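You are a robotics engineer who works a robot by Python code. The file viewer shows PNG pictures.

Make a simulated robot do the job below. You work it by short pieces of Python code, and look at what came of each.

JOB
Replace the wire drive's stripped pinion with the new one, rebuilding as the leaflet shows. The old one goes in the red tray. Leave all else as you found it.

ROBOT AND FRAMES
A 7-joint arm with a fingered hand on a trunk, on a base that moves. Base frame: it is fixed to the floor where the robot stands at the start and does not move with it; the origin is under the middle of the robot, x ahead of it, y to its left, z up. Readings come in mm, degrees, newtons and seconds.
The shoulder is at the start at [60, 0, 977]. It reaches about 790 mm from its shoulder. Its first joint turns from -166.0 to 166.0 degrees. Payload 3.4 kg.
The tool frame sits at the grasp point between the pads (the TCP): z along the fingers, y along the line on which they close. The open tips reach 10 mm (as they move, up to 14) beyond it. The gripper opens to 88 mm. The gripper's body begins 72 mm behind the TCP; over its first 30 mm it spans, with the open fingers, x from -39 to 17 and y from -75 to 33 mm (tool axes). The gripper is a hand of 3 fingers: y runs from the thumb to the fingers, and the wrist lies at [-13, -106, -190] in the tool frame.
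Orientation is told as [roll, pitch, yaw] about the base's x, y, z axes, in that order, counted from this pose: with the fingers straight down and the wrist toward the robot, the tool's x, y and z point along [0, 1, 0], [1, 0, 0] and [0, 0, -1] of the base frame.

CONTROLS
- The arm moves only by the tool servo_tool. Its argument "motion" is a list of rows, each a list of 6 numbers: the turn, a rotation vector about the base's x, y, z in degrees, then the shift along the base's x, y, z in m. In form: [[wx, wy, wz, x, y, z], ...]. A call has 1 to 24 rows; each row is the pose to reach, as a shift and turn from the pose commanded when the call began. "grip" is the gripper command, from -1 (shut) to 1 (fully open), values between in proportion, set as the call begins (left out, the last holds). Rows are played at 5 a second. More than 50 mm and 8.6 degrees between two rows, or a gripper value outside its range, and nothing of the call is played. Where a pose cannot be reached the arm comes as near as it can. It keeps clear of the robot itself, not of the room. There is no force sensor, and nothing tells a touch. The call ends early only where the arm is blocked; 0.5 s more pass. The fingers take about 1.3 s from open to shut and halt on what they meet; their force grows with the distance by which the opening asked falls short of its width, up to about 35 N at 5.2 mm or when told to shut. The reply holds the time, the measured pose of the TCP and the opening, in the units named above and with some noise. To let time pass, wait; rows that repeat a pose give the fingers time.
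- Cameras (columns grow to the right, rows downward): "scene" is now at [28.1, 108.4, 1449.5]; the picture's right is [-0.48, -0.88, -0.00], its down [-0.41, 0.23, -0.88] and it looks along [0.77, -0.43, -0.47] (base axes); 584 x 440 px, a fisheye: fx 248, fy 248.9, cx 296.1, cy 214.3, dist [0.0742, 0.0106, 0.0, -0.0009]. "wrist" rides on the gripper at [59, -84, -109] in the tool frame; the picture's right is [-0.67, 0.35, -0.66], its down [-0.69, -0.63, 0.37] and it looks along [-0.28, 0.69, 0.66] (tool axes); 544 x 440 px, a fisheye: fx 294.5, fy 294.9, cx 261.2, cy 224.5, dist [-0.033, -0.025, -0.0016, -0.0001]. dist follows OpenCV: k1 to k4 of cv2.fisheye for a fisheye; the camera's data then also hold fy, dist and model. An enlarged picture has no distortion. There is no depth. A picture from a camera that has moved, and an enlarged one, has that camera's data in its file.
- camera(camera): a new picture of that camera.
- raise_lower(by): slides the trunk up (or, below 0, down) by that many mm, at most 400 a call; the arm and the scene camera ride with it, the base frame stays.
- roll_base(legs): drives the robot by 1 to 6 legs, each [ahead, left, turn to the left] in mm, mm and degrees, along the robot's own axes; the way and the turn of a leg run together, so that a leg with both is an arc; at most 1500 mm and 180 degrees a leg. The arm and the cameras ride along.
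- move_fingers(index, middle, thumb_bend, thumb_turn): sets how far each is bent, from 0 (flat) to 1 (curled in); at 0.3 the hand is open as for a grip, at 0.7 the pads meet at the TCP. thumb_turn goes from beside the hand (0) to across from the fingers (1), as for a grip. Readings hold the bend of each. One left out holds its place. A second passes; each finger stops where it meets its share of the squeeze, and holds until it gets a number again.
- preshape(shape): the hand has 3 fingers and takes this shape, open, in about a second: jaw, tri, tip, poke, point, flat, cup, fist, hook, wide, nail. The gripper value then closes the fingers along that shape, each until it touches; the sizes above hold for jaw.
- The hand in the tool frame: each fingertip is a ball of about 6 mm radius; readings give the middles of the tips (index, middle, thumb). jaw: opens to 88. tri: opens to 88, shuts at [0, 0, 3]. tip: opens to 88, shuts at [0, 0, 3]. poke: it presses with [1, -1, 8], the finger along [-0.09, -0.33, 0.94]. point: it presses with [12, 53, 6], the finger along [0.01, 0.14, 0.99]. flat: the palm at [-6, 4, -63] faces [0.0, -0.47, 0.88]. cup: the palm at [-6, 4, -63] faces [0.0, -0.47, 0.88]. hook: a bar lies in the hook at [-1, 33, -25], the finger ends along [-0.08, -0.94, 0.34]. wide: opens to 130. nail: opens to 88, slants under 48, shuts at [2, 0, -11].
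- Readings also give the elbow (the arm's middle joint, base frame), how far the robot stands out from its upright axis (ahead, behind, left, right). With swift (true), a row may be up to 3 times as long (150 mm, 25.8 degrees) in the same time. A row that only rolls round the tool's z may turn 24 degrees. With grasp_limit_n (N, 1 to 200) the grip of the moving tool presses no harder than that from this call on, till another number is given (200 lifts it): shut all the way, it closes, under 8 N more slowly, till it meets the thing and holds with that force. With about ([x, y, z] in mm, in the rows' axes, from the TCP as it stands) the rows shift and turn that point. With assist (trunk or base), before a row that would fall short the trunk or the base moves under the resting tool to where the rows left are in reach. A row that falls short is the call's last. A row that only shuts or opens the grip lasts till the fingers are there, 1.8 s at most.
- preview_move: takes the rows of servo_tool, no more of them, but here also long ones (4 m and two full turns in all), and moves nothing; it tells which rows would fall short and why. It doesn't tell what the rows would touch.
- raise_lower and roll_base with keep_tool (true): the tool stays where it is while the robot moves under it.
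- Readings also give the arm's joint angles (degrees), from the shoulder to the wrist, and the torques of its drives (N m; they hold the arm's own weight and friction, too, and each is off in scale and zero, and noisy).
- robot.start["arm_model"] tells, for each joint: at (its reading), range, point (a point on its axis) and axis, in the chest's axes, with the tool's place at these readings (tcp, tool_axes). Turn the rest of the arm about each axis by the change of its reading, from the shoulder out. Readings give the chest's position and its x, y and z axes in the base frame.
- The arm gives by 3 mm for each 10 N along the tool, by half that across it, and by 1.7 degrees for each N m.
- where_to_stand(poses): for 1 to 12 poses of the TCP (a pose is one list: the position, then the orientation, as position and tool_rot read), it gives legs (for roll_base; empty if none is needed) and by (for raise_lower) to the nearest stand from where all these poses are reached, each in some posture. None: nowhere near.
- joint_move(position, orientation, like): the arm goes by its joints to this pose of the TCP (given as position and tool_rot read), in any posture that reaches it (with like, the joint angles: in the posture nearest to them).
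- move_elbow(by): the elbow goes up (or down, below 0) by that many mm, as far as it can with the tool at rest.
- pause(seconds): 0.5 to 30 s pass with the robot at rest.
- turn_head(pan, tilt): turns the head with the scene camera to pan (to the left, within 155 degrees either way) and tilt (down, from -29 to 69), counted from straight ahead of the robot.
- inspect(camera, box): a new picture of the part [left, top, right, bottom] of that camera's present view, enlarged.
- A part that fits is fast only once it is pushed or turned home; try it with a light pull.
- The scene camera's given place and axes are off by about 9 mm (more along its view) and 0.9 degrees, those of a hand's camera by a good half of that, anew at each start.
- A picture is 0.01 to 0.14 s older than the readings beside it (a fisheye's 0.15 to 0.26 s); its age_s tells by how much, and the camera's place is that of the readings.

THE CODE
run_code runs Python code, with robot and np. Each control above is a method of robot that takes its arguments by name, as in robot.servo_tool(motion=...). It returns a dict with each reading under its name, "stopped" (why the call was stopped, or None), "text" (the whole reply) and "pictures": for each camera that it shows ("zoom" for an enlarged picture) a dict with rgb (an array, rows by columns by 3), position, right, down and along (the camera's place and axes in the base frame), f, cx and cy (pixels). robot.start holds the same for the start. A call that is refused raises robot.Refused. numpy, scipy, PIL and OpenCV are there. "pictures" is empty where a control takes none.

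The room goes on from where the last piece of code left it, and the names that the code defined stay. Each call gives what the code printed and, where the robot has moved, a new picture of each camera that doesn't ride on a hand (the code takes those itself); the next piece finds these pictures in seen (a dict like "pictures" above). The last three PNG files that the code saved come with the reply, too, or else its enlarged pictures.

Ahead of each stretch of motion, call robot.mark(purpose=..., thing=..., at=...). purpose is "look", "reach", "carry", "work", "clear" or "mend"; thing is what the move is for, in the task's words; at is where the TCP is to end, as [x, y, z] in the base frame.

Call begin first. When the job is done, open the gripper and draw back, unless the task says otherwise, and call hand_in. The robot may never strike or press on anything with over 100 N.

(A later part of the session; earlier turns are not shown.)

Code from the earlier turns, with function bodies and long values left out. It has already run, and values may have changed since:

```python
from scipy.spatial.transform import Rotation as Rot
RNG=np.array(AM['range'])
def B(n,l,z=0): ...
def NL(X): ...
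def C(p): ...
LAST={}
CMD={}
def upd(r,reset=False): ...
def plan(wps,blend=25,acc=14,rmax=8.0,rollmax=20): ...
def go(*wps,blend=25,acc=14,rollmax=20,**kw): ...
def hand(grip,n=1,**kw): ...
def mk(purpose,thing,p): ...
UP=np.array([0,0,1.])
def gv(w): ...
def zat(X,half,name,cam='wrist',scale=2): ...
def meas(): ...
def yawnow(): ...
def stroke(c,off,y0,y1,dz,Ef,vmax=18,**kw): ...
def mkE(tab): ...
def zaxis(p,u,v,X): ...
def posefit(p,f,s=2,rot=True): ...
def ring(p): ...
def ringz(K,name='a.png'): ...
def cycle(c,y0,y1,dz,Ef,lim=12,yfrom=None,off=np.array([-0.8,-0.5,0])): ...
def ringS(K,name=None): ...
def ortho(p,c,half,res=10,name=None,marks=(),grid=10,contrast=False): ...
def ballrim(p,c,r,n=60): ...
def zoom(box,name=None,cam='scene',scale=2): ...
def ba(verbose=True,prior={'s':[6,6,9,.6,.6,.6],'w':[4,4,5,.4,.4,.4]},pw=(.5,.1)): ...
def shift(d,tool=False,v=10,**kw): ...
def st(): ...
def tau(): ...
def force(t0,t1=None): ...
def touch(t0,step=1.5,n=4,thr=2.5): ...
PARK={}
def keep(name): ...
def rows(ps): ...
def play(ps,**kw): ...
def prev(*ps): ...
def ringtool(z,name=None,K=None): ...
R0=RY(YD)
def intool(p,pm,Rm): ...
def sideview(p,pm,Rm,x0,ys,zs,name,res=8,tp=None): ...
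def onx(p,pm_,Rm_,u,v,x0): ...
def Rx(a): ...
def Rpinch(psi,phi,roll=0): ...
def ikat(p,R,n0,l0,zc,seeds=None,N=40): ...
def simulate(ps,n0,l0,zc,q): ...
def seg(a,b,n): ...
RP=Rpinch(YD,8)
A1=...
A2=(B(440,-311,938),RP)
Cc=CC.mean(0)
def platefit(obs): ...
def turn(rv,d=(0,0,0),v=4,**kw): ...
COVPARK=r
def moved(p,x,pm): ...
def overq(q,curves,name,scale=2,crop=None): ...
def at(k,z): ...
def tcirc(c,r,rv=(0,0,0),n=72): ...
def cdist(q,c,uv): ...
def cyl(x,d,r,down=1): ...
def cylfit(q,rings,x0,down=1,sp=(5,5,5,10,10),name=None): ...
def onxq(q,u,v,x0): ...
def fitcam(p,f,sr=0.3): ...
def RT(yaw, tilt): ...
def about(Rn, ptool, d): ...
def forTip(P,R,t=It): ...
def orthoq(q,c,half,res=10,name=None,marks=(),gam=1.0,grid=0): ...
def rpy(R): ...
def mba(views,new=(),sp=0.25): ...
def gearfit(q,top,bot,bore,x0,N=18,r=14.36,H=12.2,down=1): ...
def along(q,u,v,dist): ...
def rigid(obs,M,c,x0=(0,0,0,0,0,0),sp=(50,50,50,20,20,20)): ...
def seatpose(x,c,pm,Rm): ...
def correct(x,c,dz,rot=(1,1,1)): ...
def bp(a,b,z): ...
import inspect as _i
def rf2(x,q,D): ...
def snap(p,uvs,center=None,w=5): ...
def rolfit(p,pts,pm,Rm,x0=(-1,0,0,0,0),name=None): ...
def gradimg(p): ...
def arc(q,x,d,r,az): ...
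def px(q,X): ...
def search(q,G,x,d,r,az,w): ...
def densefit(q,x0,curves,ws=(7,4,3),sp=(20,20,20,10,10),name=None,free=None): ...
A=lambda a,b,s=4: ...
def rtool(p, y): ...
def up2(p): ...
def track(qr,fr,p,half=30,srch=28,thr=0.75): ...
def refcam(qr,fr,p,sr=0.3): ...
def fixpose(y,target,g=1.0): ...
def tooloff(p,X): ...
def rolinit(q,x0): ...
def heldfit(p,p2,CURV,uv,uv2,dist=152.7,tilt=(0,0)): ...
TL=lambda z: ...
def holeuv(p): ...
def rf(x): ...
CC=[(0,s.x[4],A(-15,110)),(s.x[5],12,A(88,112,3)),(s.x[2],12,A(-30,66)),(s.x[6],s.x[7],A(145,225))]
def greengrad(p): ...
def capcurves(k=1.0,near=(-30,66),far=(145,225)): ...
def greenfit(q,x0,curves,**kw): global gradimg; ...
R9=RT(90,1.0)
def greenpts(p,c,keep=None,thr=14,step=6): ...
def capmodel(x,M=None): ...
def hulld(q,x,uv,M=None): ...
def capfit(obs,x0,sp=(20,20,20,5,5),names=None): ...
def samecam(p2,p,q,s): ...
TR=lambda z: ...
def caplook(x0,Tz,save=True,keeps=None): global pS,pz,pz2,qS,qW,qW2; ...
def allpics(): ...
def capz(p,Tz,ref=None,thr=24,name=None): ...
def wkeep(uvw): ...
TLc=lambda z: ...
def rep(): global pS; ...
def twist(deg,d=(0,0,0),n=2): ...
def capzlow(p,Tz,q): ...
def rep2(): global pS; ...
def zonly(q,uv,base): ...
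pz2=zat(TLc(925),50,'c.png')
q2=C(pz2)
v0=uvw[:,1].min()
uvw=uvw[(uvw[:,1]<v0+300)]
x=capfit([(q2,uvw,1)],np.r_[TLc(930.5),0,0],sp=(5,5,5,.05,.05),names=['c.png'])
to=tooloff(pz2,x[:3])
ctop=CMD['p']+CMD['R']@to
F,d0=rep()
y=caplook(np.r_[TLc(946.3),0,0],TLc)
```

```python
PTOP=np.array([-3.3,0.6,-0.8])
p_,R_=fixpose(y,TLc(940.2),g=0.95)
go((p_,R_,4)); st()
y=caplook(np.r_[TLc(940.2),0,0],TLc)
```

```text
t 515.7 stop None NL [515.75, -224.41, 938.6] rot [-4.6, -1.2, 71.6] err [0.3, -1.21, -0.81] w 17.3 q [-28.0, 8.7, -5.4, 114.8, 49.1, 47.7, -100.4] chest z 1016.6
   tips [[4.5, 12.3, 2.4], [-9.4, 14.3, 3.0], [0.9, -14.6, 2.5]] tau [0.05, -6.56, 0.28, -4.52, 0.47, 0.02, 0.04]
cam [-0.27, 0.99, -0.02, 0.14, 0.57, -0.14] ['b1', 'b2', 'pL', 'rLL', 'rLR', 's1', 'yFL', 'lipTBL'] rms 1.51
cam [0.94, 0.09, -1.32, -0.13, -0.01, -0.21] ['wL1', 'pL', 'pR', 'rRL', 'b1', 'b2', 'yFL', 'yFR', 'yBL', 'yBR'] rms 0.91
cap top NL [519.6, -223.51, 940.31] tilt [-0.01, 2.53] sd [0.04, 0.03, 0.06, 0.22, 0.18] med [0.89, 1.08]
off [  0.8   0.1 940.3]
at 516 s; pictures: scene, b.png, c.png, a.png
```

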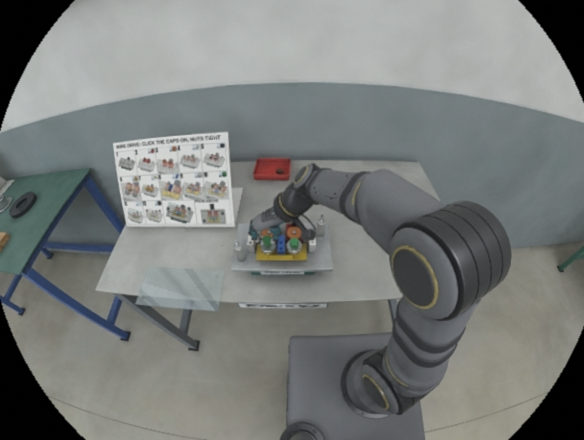

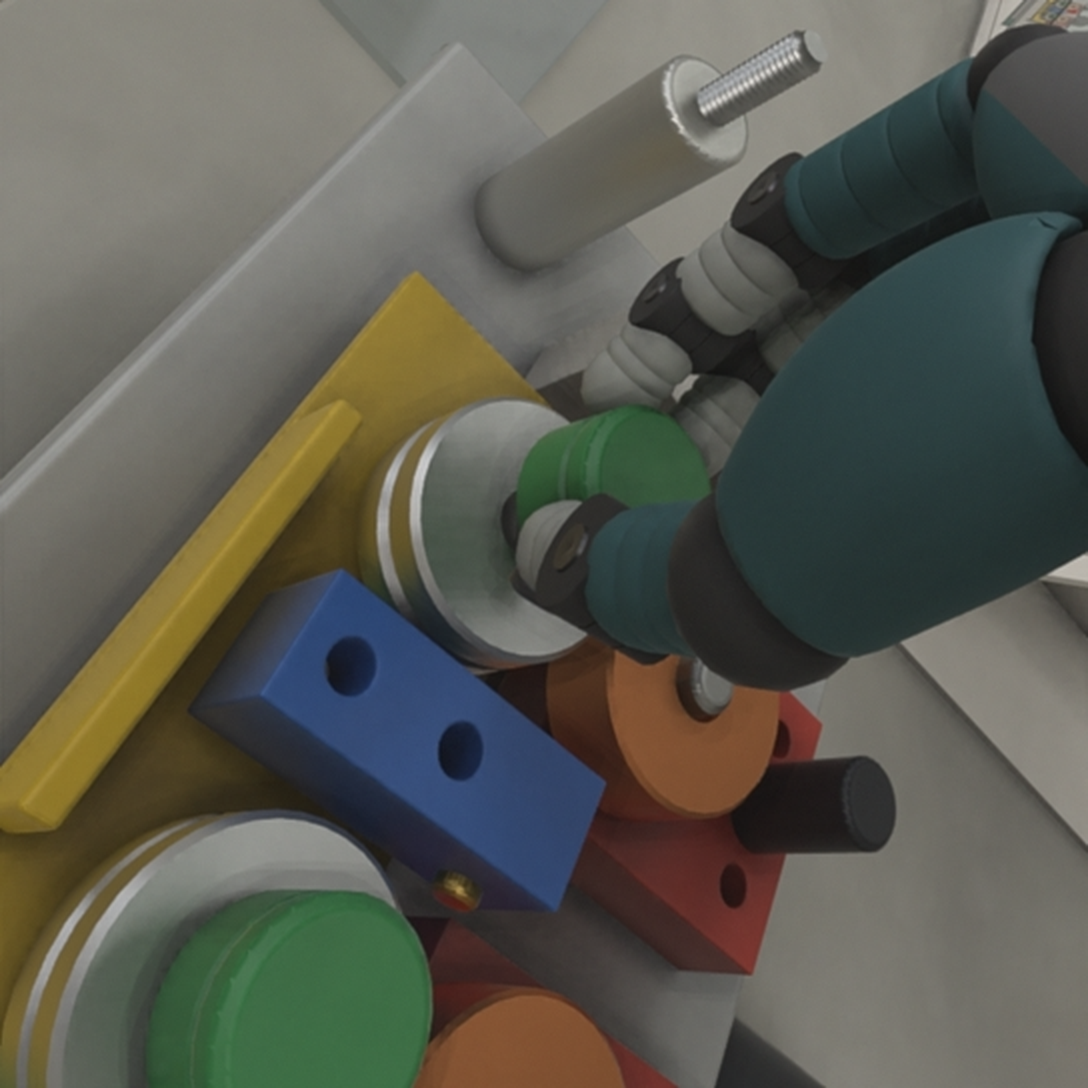

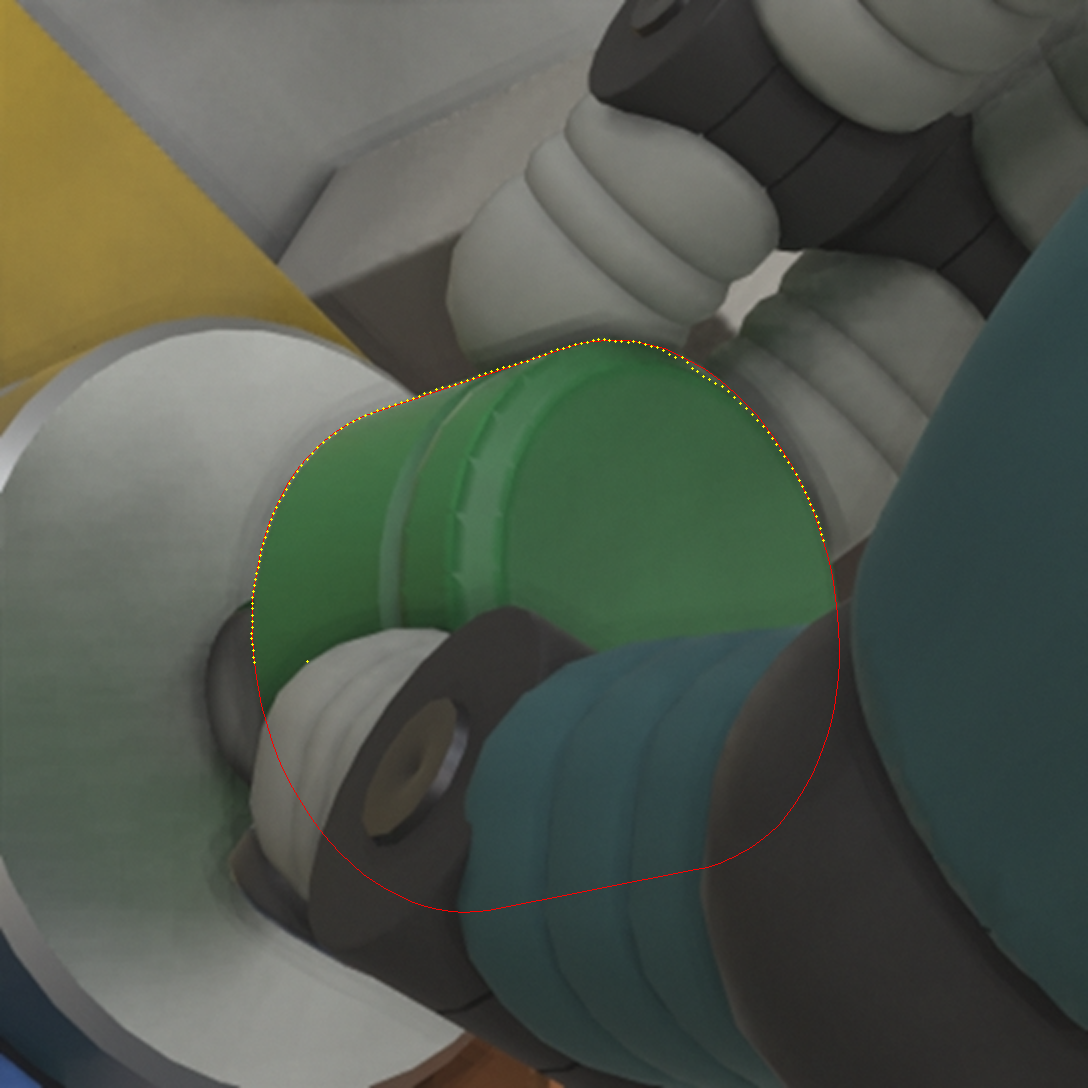

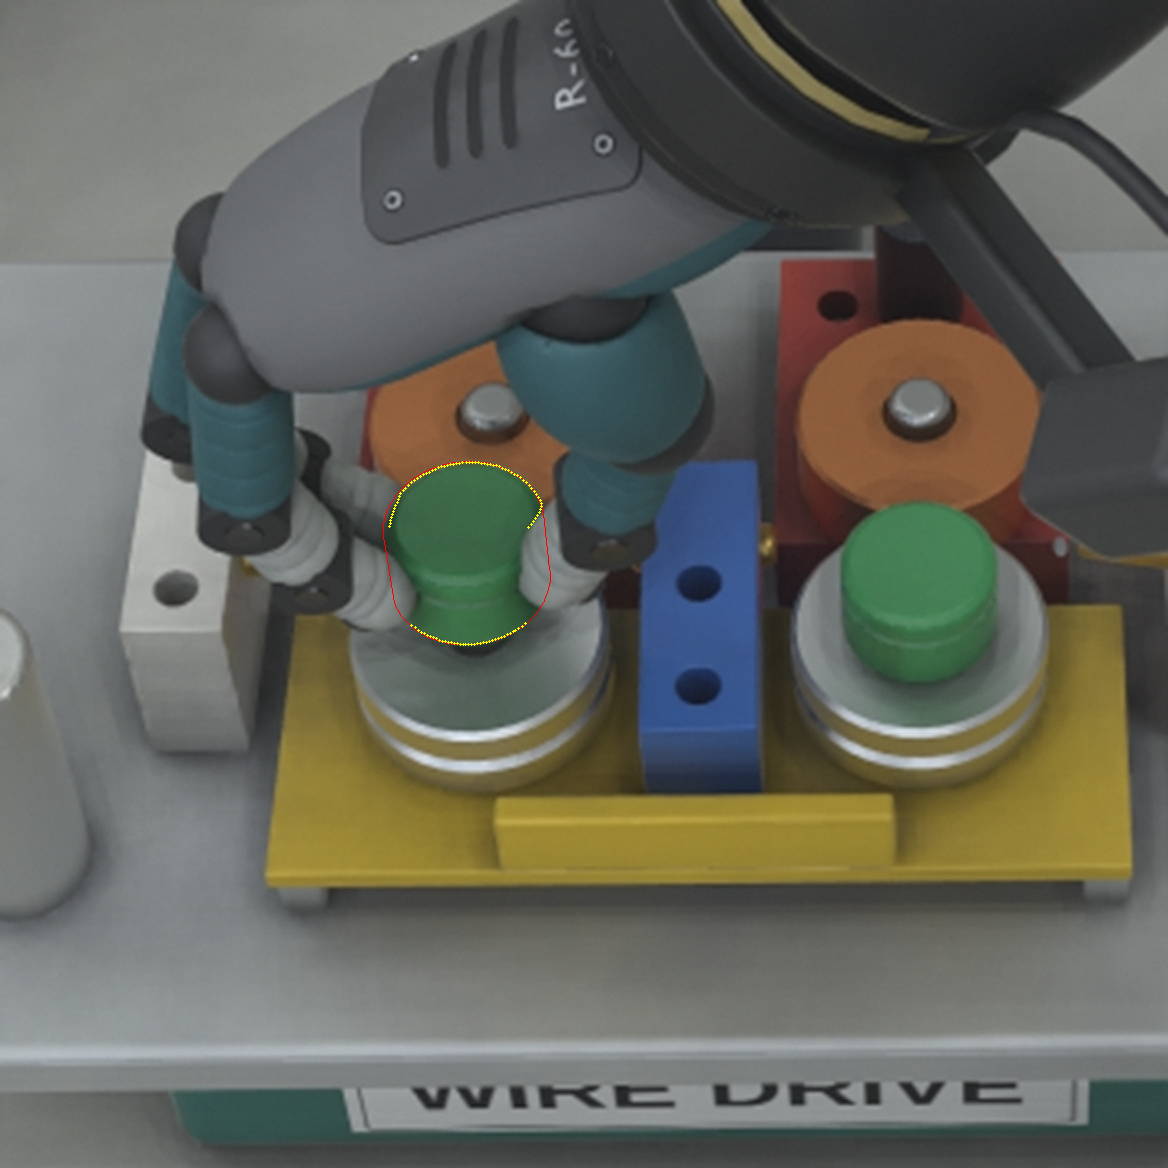

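```python
t0=tau()
mk('work','left green cap',TLc(928))
p_,R_=fixpose(y,TLc(938.5)+B(0.2,0,0),g=0.7)
play([(p_,R_),(p_-UP*2,R_),(p_-UP*4,R_)]); F,d=rep()
assert F[2]<3.5
p0=CMD['p']
play([(p0-UP*3.5,R_),(p0-UP*8,R_),(p0-UP*10.5,R_)]); F,d=rep()
pz2=zat(TLc(925),50,'c.png')
```

```text
cmd 933.5 read [ 514.8 -222.7  932.3] F [-0.1 -0.1  1.1] left 934.66 right 929.61 diff 5.05
cmd 923.0 read [ 513.7 -223.   926.2] F [-0.7  1.9  7.4] left 929.46 right 929.58 diff -0.12
at 518 s; pictures: scene, a.png, c.png
```

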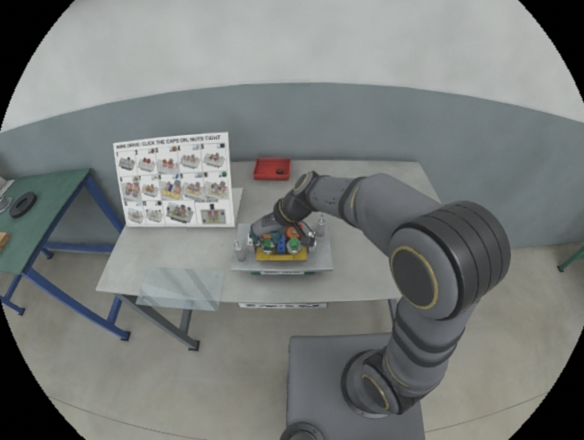

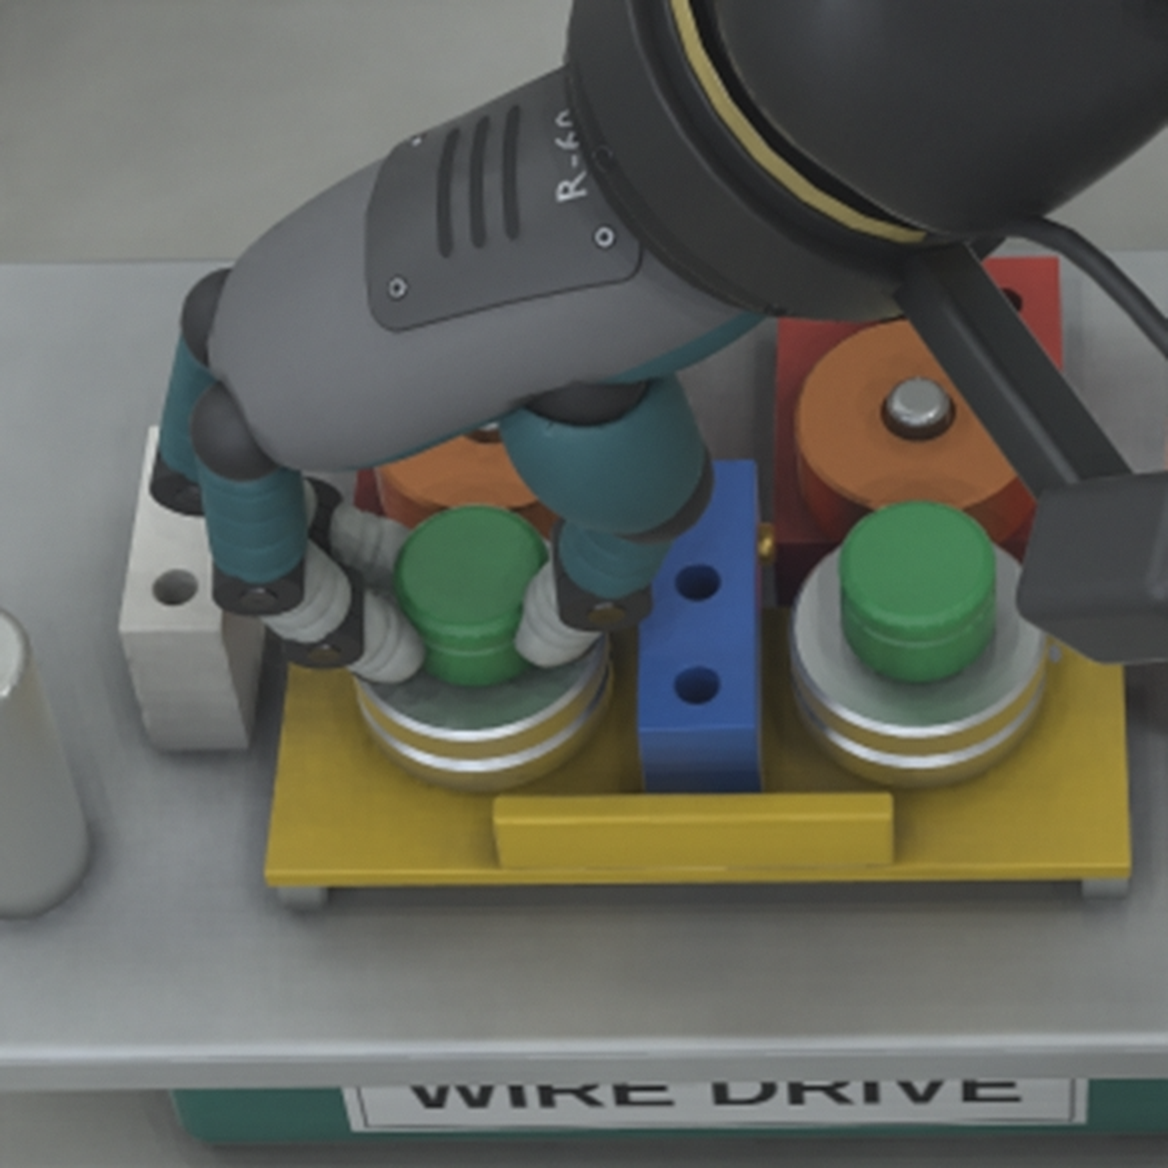

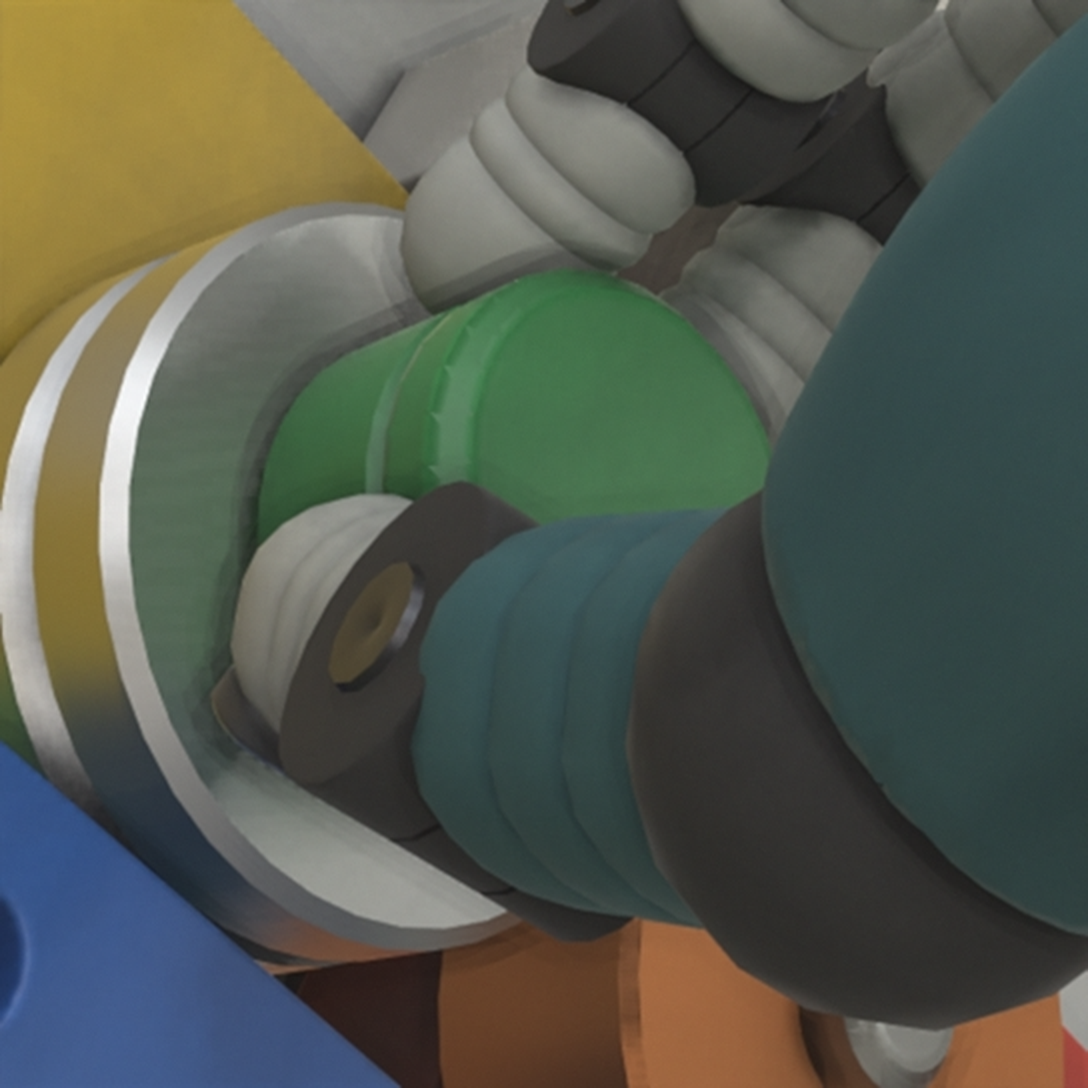

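```python
play([(CMD['p']-UP*2,CMD['R'])]); F,d=rep()
shift((0,0.3,F[2]/2.1),v=4); F,d=rep()
for i in range(4):
    if F[2]<-2.8 or d>0.6: break
    play([(CMD['p']+UP*0.9,CMD['R'])]); F,d=rep()
```

```text
cmd 921.0 read [ 512.7 -222.3  924.8] F [-1.4  2.8 11.3] left 929.42 right 929.61 diff -0.20
cmd 926.4 read [ 512.9 -222.9  924.3] F [-1.1  1.4  2. ] left 929.42 right 929.63 diff -0.21
cmd 927.3 read [ 513.1 -222.9  924.7] F [-1.4  1.5 -0.8] left 929.44 right 929.60 diff -0.17
cmd 928.2 read [ 513.4 -222.4  928. ] F [-1.7  1.8 -3.9] left 929.44 right 929.60 diff -0.16
at 521 s; pictures: scene, a.png
```

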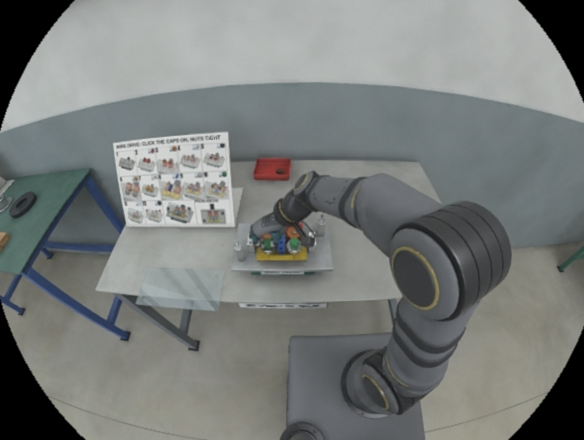

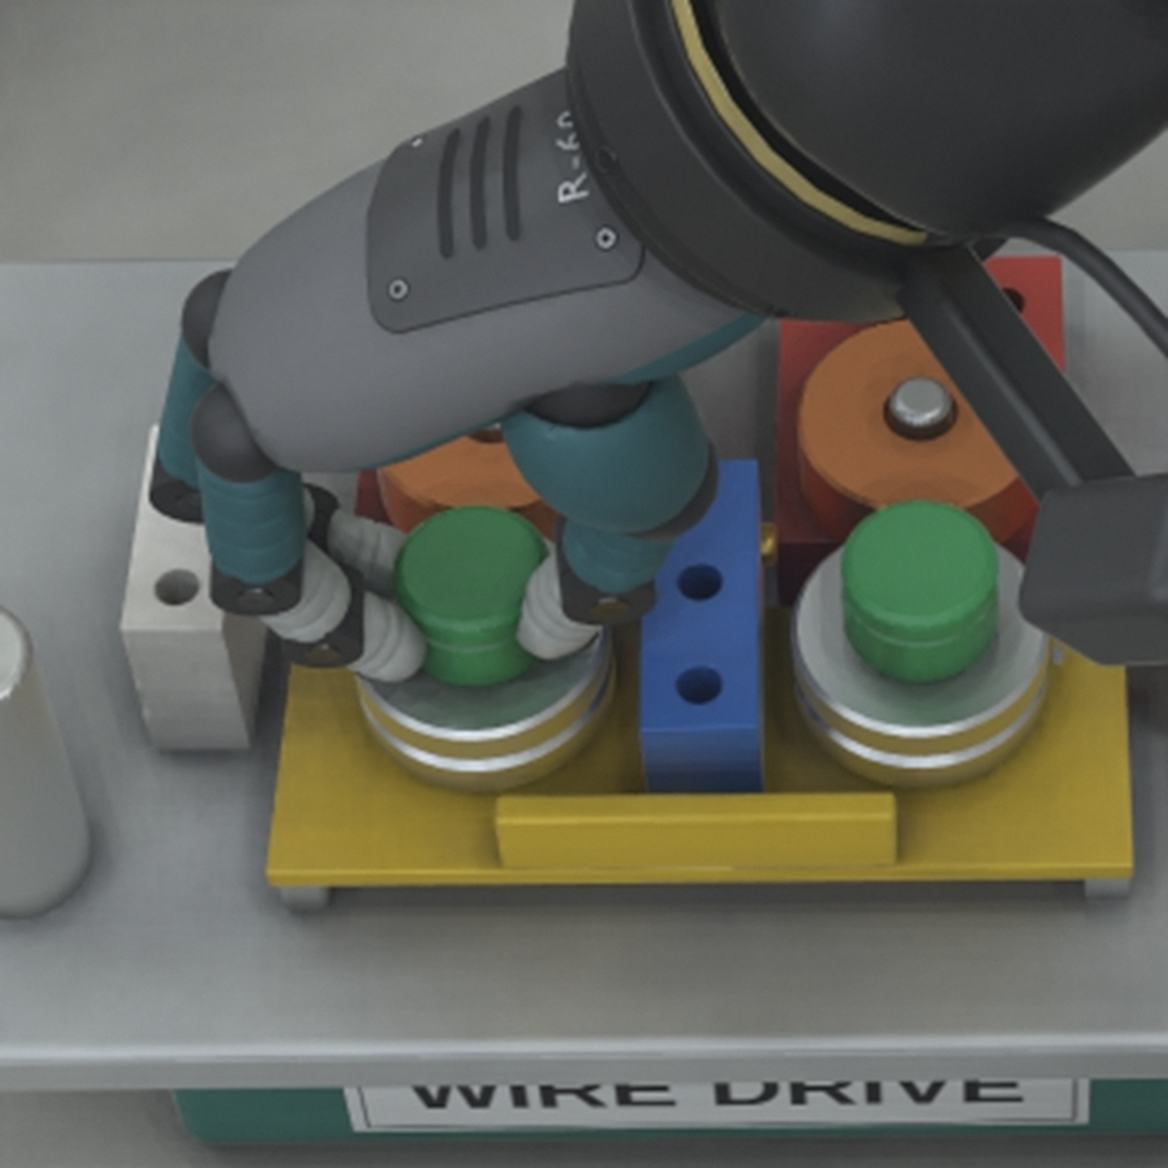

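```python
play([(CMD['p']+UP*0.55+B(-0.3,0.3,0),CMD['R'])]); F,d=rep()
if d<0.3:
    mk('clear','left green cap',CMD['p']+UP*40)
    play([(CMD['p']-UP*1.3,CMD['R'])],grip=gv(28)); hand(gv(28)); F,d=rep()
print(PARK['cover'],COVPARK,NL(A1[0]) if isinstance(A1,tuple) else NL(A1))
print(NL(A2[0]) if isinstance(A2,tuple) else NL(A2))
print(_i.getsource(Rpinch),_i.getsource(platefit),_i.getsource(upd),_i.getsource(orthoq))
```

```text
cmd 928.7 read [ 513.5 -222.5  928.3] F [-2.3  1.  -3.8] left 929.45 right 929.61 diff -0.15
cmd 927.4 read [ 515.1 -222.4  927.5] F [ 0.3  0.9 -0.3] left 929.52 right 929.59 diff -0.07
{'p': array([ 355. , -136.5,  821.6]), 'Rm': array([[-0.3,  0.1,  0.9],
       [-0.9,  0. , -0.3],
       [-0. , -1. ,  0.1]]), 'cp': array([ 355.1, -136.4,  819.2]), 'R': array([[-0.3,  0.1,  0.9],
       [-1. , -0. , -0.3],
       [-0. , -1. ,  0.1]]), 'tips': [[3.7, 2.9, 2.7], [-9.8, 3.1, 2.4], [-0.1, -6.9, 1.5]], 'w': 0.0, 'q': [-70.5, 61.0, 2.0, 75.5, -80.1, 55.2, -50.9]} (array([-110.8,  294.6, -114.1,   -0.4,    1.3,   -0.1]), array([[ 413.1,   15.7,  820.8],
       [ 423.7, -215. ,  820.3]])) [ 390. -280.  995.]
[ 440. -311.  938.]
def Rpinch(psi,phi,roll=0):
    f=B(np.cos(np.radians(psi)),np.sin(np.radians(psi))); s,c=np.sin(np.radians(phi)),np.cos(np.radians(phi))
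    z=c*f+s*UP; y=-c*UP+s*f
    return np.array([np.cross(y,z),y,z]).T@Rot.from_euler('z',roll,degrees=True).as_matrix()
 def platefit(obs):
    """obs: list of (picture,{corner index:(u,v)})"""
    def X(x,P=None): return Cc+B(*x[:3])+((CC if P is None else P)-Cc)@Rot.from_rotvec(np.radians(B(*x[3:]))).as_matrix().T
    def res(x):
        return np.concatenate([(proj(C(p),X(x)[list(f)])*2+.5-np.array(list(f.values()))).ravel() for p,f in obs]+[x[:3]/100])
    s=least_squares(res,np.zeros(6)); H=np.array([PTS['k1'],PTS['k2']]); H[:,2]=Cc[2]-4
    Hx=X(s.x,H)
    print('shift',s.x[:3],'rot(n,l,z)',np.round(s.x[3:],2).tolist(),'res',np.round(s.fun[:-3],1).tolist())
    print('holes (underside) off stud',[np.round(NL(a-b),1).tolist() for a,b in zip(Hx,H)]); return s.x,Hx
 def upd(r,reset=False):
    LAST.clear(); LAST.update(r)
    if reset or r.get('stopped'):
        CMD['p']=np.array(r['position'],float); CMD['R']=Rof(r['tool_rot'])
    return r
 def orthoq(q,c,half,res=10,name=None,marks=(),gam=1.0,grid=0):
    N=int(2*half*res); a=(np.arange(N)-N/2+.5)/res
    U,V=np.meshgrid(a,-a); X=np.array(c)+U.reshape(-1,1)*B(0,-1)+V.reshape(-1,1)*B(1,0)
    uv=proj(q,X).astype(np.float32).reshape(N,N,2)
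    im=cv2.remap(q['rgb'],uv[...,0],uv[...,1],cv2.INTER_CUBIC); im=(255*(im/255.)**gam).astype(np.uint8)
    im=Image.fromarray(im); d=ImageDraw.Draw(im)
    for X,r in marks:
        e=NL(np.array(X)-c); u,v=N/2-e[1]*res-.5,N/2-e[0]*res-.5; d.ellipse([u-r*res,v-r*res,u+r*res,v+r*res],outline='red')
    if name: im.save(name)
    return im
at 523 s; pictures: scene, a.png
```

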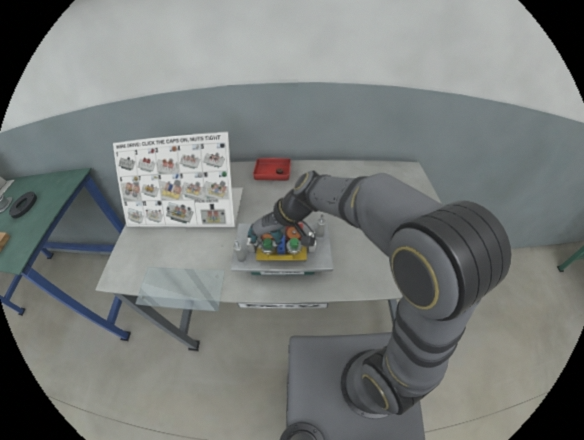

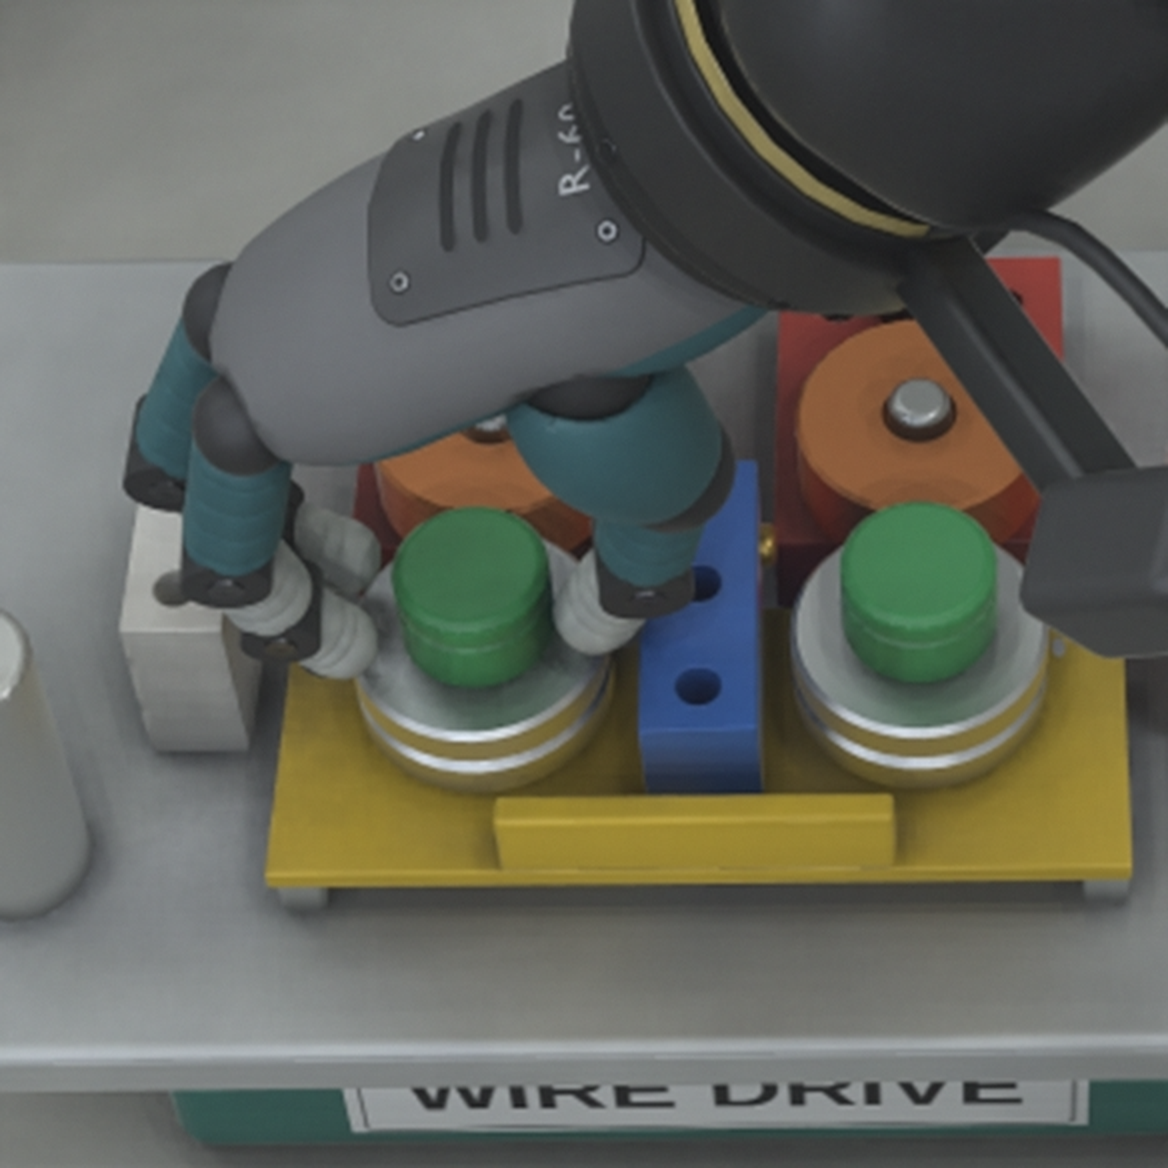

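```python
ch=NL(np.array(LAST['chest position'])); print(ch,LAST['robot x, y, heading'])
W1=[(CMD['p']+UP*45,CMD['R'],30),(B(522,-288,1005),R0,30)]
ps1=plan(W1,blend=30); out=simulate(ps1,ch[0],ch[1],ch[2],np.array(LAST['joint angles']))
for (p,R),(q,e) in zip(ps1,out): print(NL(p).round(0),np.round(q),np.round(e,2))
sv=dict(CMD); CMD['p'],CMD['R']=B(362,-288,1005),R0
W2=[(A1[0],A1[1],45),(B(345,-110,930),RP,45),(B(338,-18,822),RP,25)]
ps2=plan(W2,25,14,rollmax=20); CMD.update(sv)
out=simulate(ps2,ch[0]-160,ch[1],ch[2],out[-1][0])
for (p,R),(q,e) in zip(ps2,out): print(NL(p).round(0),np.round(q),np.round(e,2))
print(RNG); print(rpy(A1[1]),rpy(RP),rpy(PARK['cover']['R']))
```

```text
[ 127.2 -467.2 1015.8] [-23.5, -484.3, -18.8]
[ 515. -223.  939.] [ -28.    7.   -5.  116.   50.   46. -102.] 0.0
[ 515. -223.  961.] [-28.   5.  -5. 114.  47.  49. -98.] 0.0
[ 515. -226.  974.] [-28.   2.  -6. 115.  45.  47. -91.] 0.0
[ 516. -232.  977.] [-29.  -1.  -6. 118.  43.  42. -84.] 0.0
[ 516. -238.  980.] [-29.  -3.  -5. 120.  41.  38. -75.] 0.0
[ 517. -243.  983.] [-29.  -6.  -4. 122.  36.  34. -64.] 0.0
[ 518. -249.  985.] [-28.  -8.  -2. 124.  30.  31. -52.] 0.0
[ 518. -254.  988.] [-25. -10.   1. 125.  23.  28. -38.] 0.0
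[ 519. -260.  991.] [-22. -11.   6. 126.  14.  27. -23.] 0.0
[ 519. -265.  994.] [-16. -12.  12. 126.   6.  27.  -8.] 0.0
[ 520. -271.  996.] [-11. -13.  18. 126.  -1.  28.   7.] 0.0
[ 521. -276.  999.] [ -6. -14.  24. 126.  -8.  31.  20.] 0.0
[ 521. -282. 1002.] [ -1. -15.  29. 125. -13.  34.  32.] 0.0
[ 522. -286. 1004.] [  1. -15.  33. 124. -16.  37.  40.] 0.0
[ 522. -288. 1005.] [  2. -15.  34. 124. -18.  38.  43.] 0.0
[ 363. -288. 1005.] [  2. -14.  34. 123. -19.  38.  42.] 0.0
[ 364. -287. 1004.] [  2. -14.  35. 123. -21.  38.  40.] 0.0
[ 366. -287. 1003.] [  2. -12.  36. 122. -24.  38.  37.] 0.0
[ 369. -286. 1003.] [  1. -11.  37. 122. -28.  39.  33.] 0.0
[ 371. -285. 1002.] [  1. -10.  38. 121. -32.  39.  29.] 0.0
[ 374. -285. 1001.] [  1.  -9.  39. 121. -35.  39.  26.] 0.0
[ 376. -284. 1000.] [  0.  -8.  40. 121. -39.  39.  22.] 0.0
[ 378. -283.  999.] [ -0.  -8.  41. 122. -42.  38.  18.] 0.0
[ 381. -283.  998.] [ -1.  -7.  41. 122. -46.  38.  13.] 0.0
[ 383. -282.  997.] [ -1.  -6.  42. 123. -49.  37.   9.] 0.0
[ 386. -281.  997.] [ -2.  -6.  42. 124. -52.  36.   5.] 0.0
[ 388. -281.  996.] [ -2.  -6.  42. 125. -55.  35.   0.] 0.0
[ 389. -276.  993.] [ -2.  -5.  43. 125. -59.  36.  -3.] 0.0
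[ 385. -262.  988.] [ -4.  -1.  46. 124. -65.  40.  -3.] 0.0
[ 381. -247.  982.] [ -6.   4.  49. 123. -71.  45.  -4.] 0.0
[ 377. -232.  977.] [ -9.   9.  50. 122. -77.  51.  -6.] 0.0
[ 373. -218.  971.] [-12.  14.  51. 121. -81.  56.  -9.] 0.0
[ 370. -203.  965.] [-16.  18.  50. 120. -85.  60. -13.] 0.0
[ 366. -188.  960.] [-19.  22.  49. 118. -88.  64. -17.] 0.0
[ 362. -173.  954.] [-23.  26.  48. 117. -91.  68. -22.] 0.0
[ 358. -158.  949.] [-27.  29.  47. 115. -93.  70. -27.] 0.0
[ 354. -144.  943.] [-30.  32.  45. 114. -95.  72. -33.] 0.0
[ 350. -129.  937.] [-34.  35.  43. 112. -96.  74. -39.] 0.0
[ 346. -115.  932.] [-37.  37.  42. 111. -98.  74. -44.] 0.0
[ 345. -102.  920.] [-40.  40.  40. 108. -99.  75. -46.] 0.0
[343. -87. 903.] [ -43.   44.   37.  104. -100.   76.  -46.] 0.0
[342. -71. 884.] [ -46.   49.   35.   99. -101.   76.  -45.] 0.0
[341. -55. 866.] [ -50.   54.   33.   94. -101.   76.  -45.] 0.0
[340. -39. 847.] [ -53.   59.   31.   88. -102.   76.  -46.] 0.0
[339. -25. 830.] [ -56.   63.   29.   82. -101.   76.  -47.] 0.0
[338. -18. 822.] [ -57.   65.   28.   79. -101.   75.  -47.] 0.0
[[-164.  164.]
 [ -84.  118.]
 [-147.  147.]
 [   2.  147.]
 [-164.  164.]
 [-115.  115.]
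 [-172.  172.]]
[-55.1  23.4  42.8] [180.   82.  -17.7] [-163.6   85.    -1.8]
at 523 s; pictures: none, as the robot has not moved
```

```python
W1=[(CMD['p']+UP*40,CMD['R'],30),(B(500,-225,1000),R9,30)]
ps1=plan(W1,blend=30); out=simulate(ps1,ch[0],ch[1],ch[2],np.array(LAST['joint angles']))
for (p,R),(q,e) in zip(ps1,out): print(NL(p).round(0),np.round(q),np.round(e,2))
sv=dict(CMD); CMD['p'],CMD['R']=B(340,-225,1000),R9
W2=[(B(338,-45,860),RP,45),(B(338,-18,822),RP,25)]
ps2=plan(W2,25,14,rollmax=20); CMD.update(sv)
out=simulate(ps2,ch[0]-160,ch[1],ch[2],out[-1][0])
HP=np.array([[0,0,10],[0,45,-30],[0,-45,-30],[0,62,-60],[59,-84,-109],[85,-84,-109],[-13,-106,-190]])
for (p,R),(q,e) in zip(ps2,out): 
    Hn=np.array([NL(p+R@a) for a in HP]); print(NL(p).round(0),np.round(q),np.round(e,2),'max n',Hn[:,0].max().round(0),'min z',Hn[:,2].min().round(0))
```

```text
[ 515. -223.  937.] [ -28.    8.   -5.  116.   50.   46. -102.] 0.0
[ 514. -223.  955.] [-28.   6.  -5. 115.  47.  48. -99.] 0.0
[ 510. -224.  978.] [-28.   4.  -6. 112.  44.  52. -93.] 0.0
[ 503. -225.  993.] [-28.   4.  -6. 110.  43.  57. -89.] 0.0
[ 500. -225. 1000.] [-28.   3.  -6. 109.  42.  59. -87.] 0.0
[ 340. -222.  998.] [-29.   4.  -5. 109.  40.  58. -87.] 0.0 max n 351.0 min z 988.0
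[ 340. -215.  992.] [-30.   4.  -4. 108.  37.  56. -86.] 0.0 max n 345.0 min z 982.0
[ 340. -205.  985.] [-33.   5.  -2. 107.  30.  53. -85.] 0.0 max n 341.0 min z 975.0
[ 340. -194.  976.] [-36.   6.  -0. 107.  23.  50. -82.] 0.0 max n 342.0 min z 966.0
[ 340. -183.  967.] [-39.   8.   1. 106.  15.  47. -79.] 0.0 max n 343.0 min z 958.0
[ 339. -171.  958.] [-43.  10.   2. 105.   6.  45. -75.] 0.0 max n 344.0 min z 950.0
[ 339. -160.  949.] [-47.  12.   2. 104.  -4.  44. -70.] 0.0 max n 344.0 min z 941.0
[ 339. -149.  941.] [-51.  15.   2. 103. -13.  43. -65.] 0.0 max n 345.0 min z 933.0
[ 339. -137.  932.] [-55.  18.   2. 102. -22.  43. -61.] 0.0 max n 346.0 min z 920.0
[ 339. -126.  923.] [-60.  21.   1. 101. -31.  44. -57.] 0.0 max n 347.0 min z 905.0
[ 339. -115.  914.] [-64.  24.  -1. 100. -39.  45. -54.] 0.0 max n 347.0 min z 890.0
[ 339. -103.  905.] [-68.  28.  -2.  99. -46.  46. -51.] 0.0 max n 348.0 min z 872.0
[339. -92. 897.] [-72.  32.  -4.  98. -53.  48. -49.] 0.0 max n 348.0 min z 854.0
[338. -81. 888.] [-75.  37.  -5.  96. -59.  49. -48.] 0.0 max n 348.0 min z 837.0
[338. -69. 879.] [-78.  41.  -7.  94. -64.  51. -47.] 0.0 max n 348.0 min z 821.0
[338. -58. 870.] [-81.  45.  -8.  93. -69.  52. -47.] 0.0 max n 348.0 min z 806.0
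[338. -48. 862.] [-83.  49.  -9.  91. -73.  54. -47.] 0.0 max n 348.0 min z 793.0
[338. -37. 848.] [-83.  54.  -9.  87. -74.  55. -47.] 0.0 max n 348.0 min z 778.0
[338. -24. 830.] [-83.  59.  -9.  82. -73.  55. -48.] 0.0 max n 348.0 min z 761.0
[338. -18. 822.] [-83.  61.  -9.  79. -73.  55. -48.] 0.0 max n 348.0 min z 752.0
at 523 s; pictures: none, as the robot has not moved
```

```python
mk('clear','left green cap',B(500,-225,1000))
play(ps1); 
pS=zat(TLc(925)+B(0,-34,0),34,'b.png',cam='scene')
mk('reach','clear cover',B(380,-18,821))
r=robot.roll_base(legs=[[-160,0,0]]); upd(r,True); st(); ch=NL(np.array(LAST['chest position'])); print(ch,LAST['robot x, y, heading'])
W2=[(B(338,-45,860),RP,45),(B(338,-18,822),RP,25)]
ps2=plan(W2,25,14,rollmax=20); prev(*ps2[:24])
pC=zat(B(428,35,822),45,'a.png',cam='scene')
print(px(C(pC),np.array([Cc+B(*COVPARK[0][:3])+(c-Cc)@Rot.from_rotvec(np.radians(B(*COVPARK[0][3:]))).as_matrix().T for c in CC])))
```

```text
t 525.8 stop None NL [341.48, -222.95, 998.5] rot [0.3, -1.0, 71.4] err [0.0, 0.0, 0.0] w 26.8 q [-27.8, 4.0, -5.3, 108.7, 42.2, 59.0, -87.4] chest z 1015.6
   tips [[5.4, 19.7, 3.1], [-9.2, 19.7, 3.3], [0.5, -21.4, 2.7]] tau [-0.09, -6.22, 0.52, -4.79, 0.36, -0.02, 0.12]
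[ -30.8 -466.2 1015.6] [-172.6, -433.2, -18.9]
every row is in reach
Traceback (most recent call last):
  File "code246", line 9, in <module>
    print(px(C(pC),np.array([Cc+B(*COVPARK[0][:3])+(c-Cc)@Rot.from_rotvec(np.radians(B(*COVPARK[0][3:]))).as_matrix().T for c in CC])))
                                                    ~^~~
ValueError: setting an array element with a sequence. The requested array has an inhomogeneous shape after 1 dimensions. The detected shape was (3,) + inhomogeneous part.
at 526 s; pictures: scene, b.png, a.png
```

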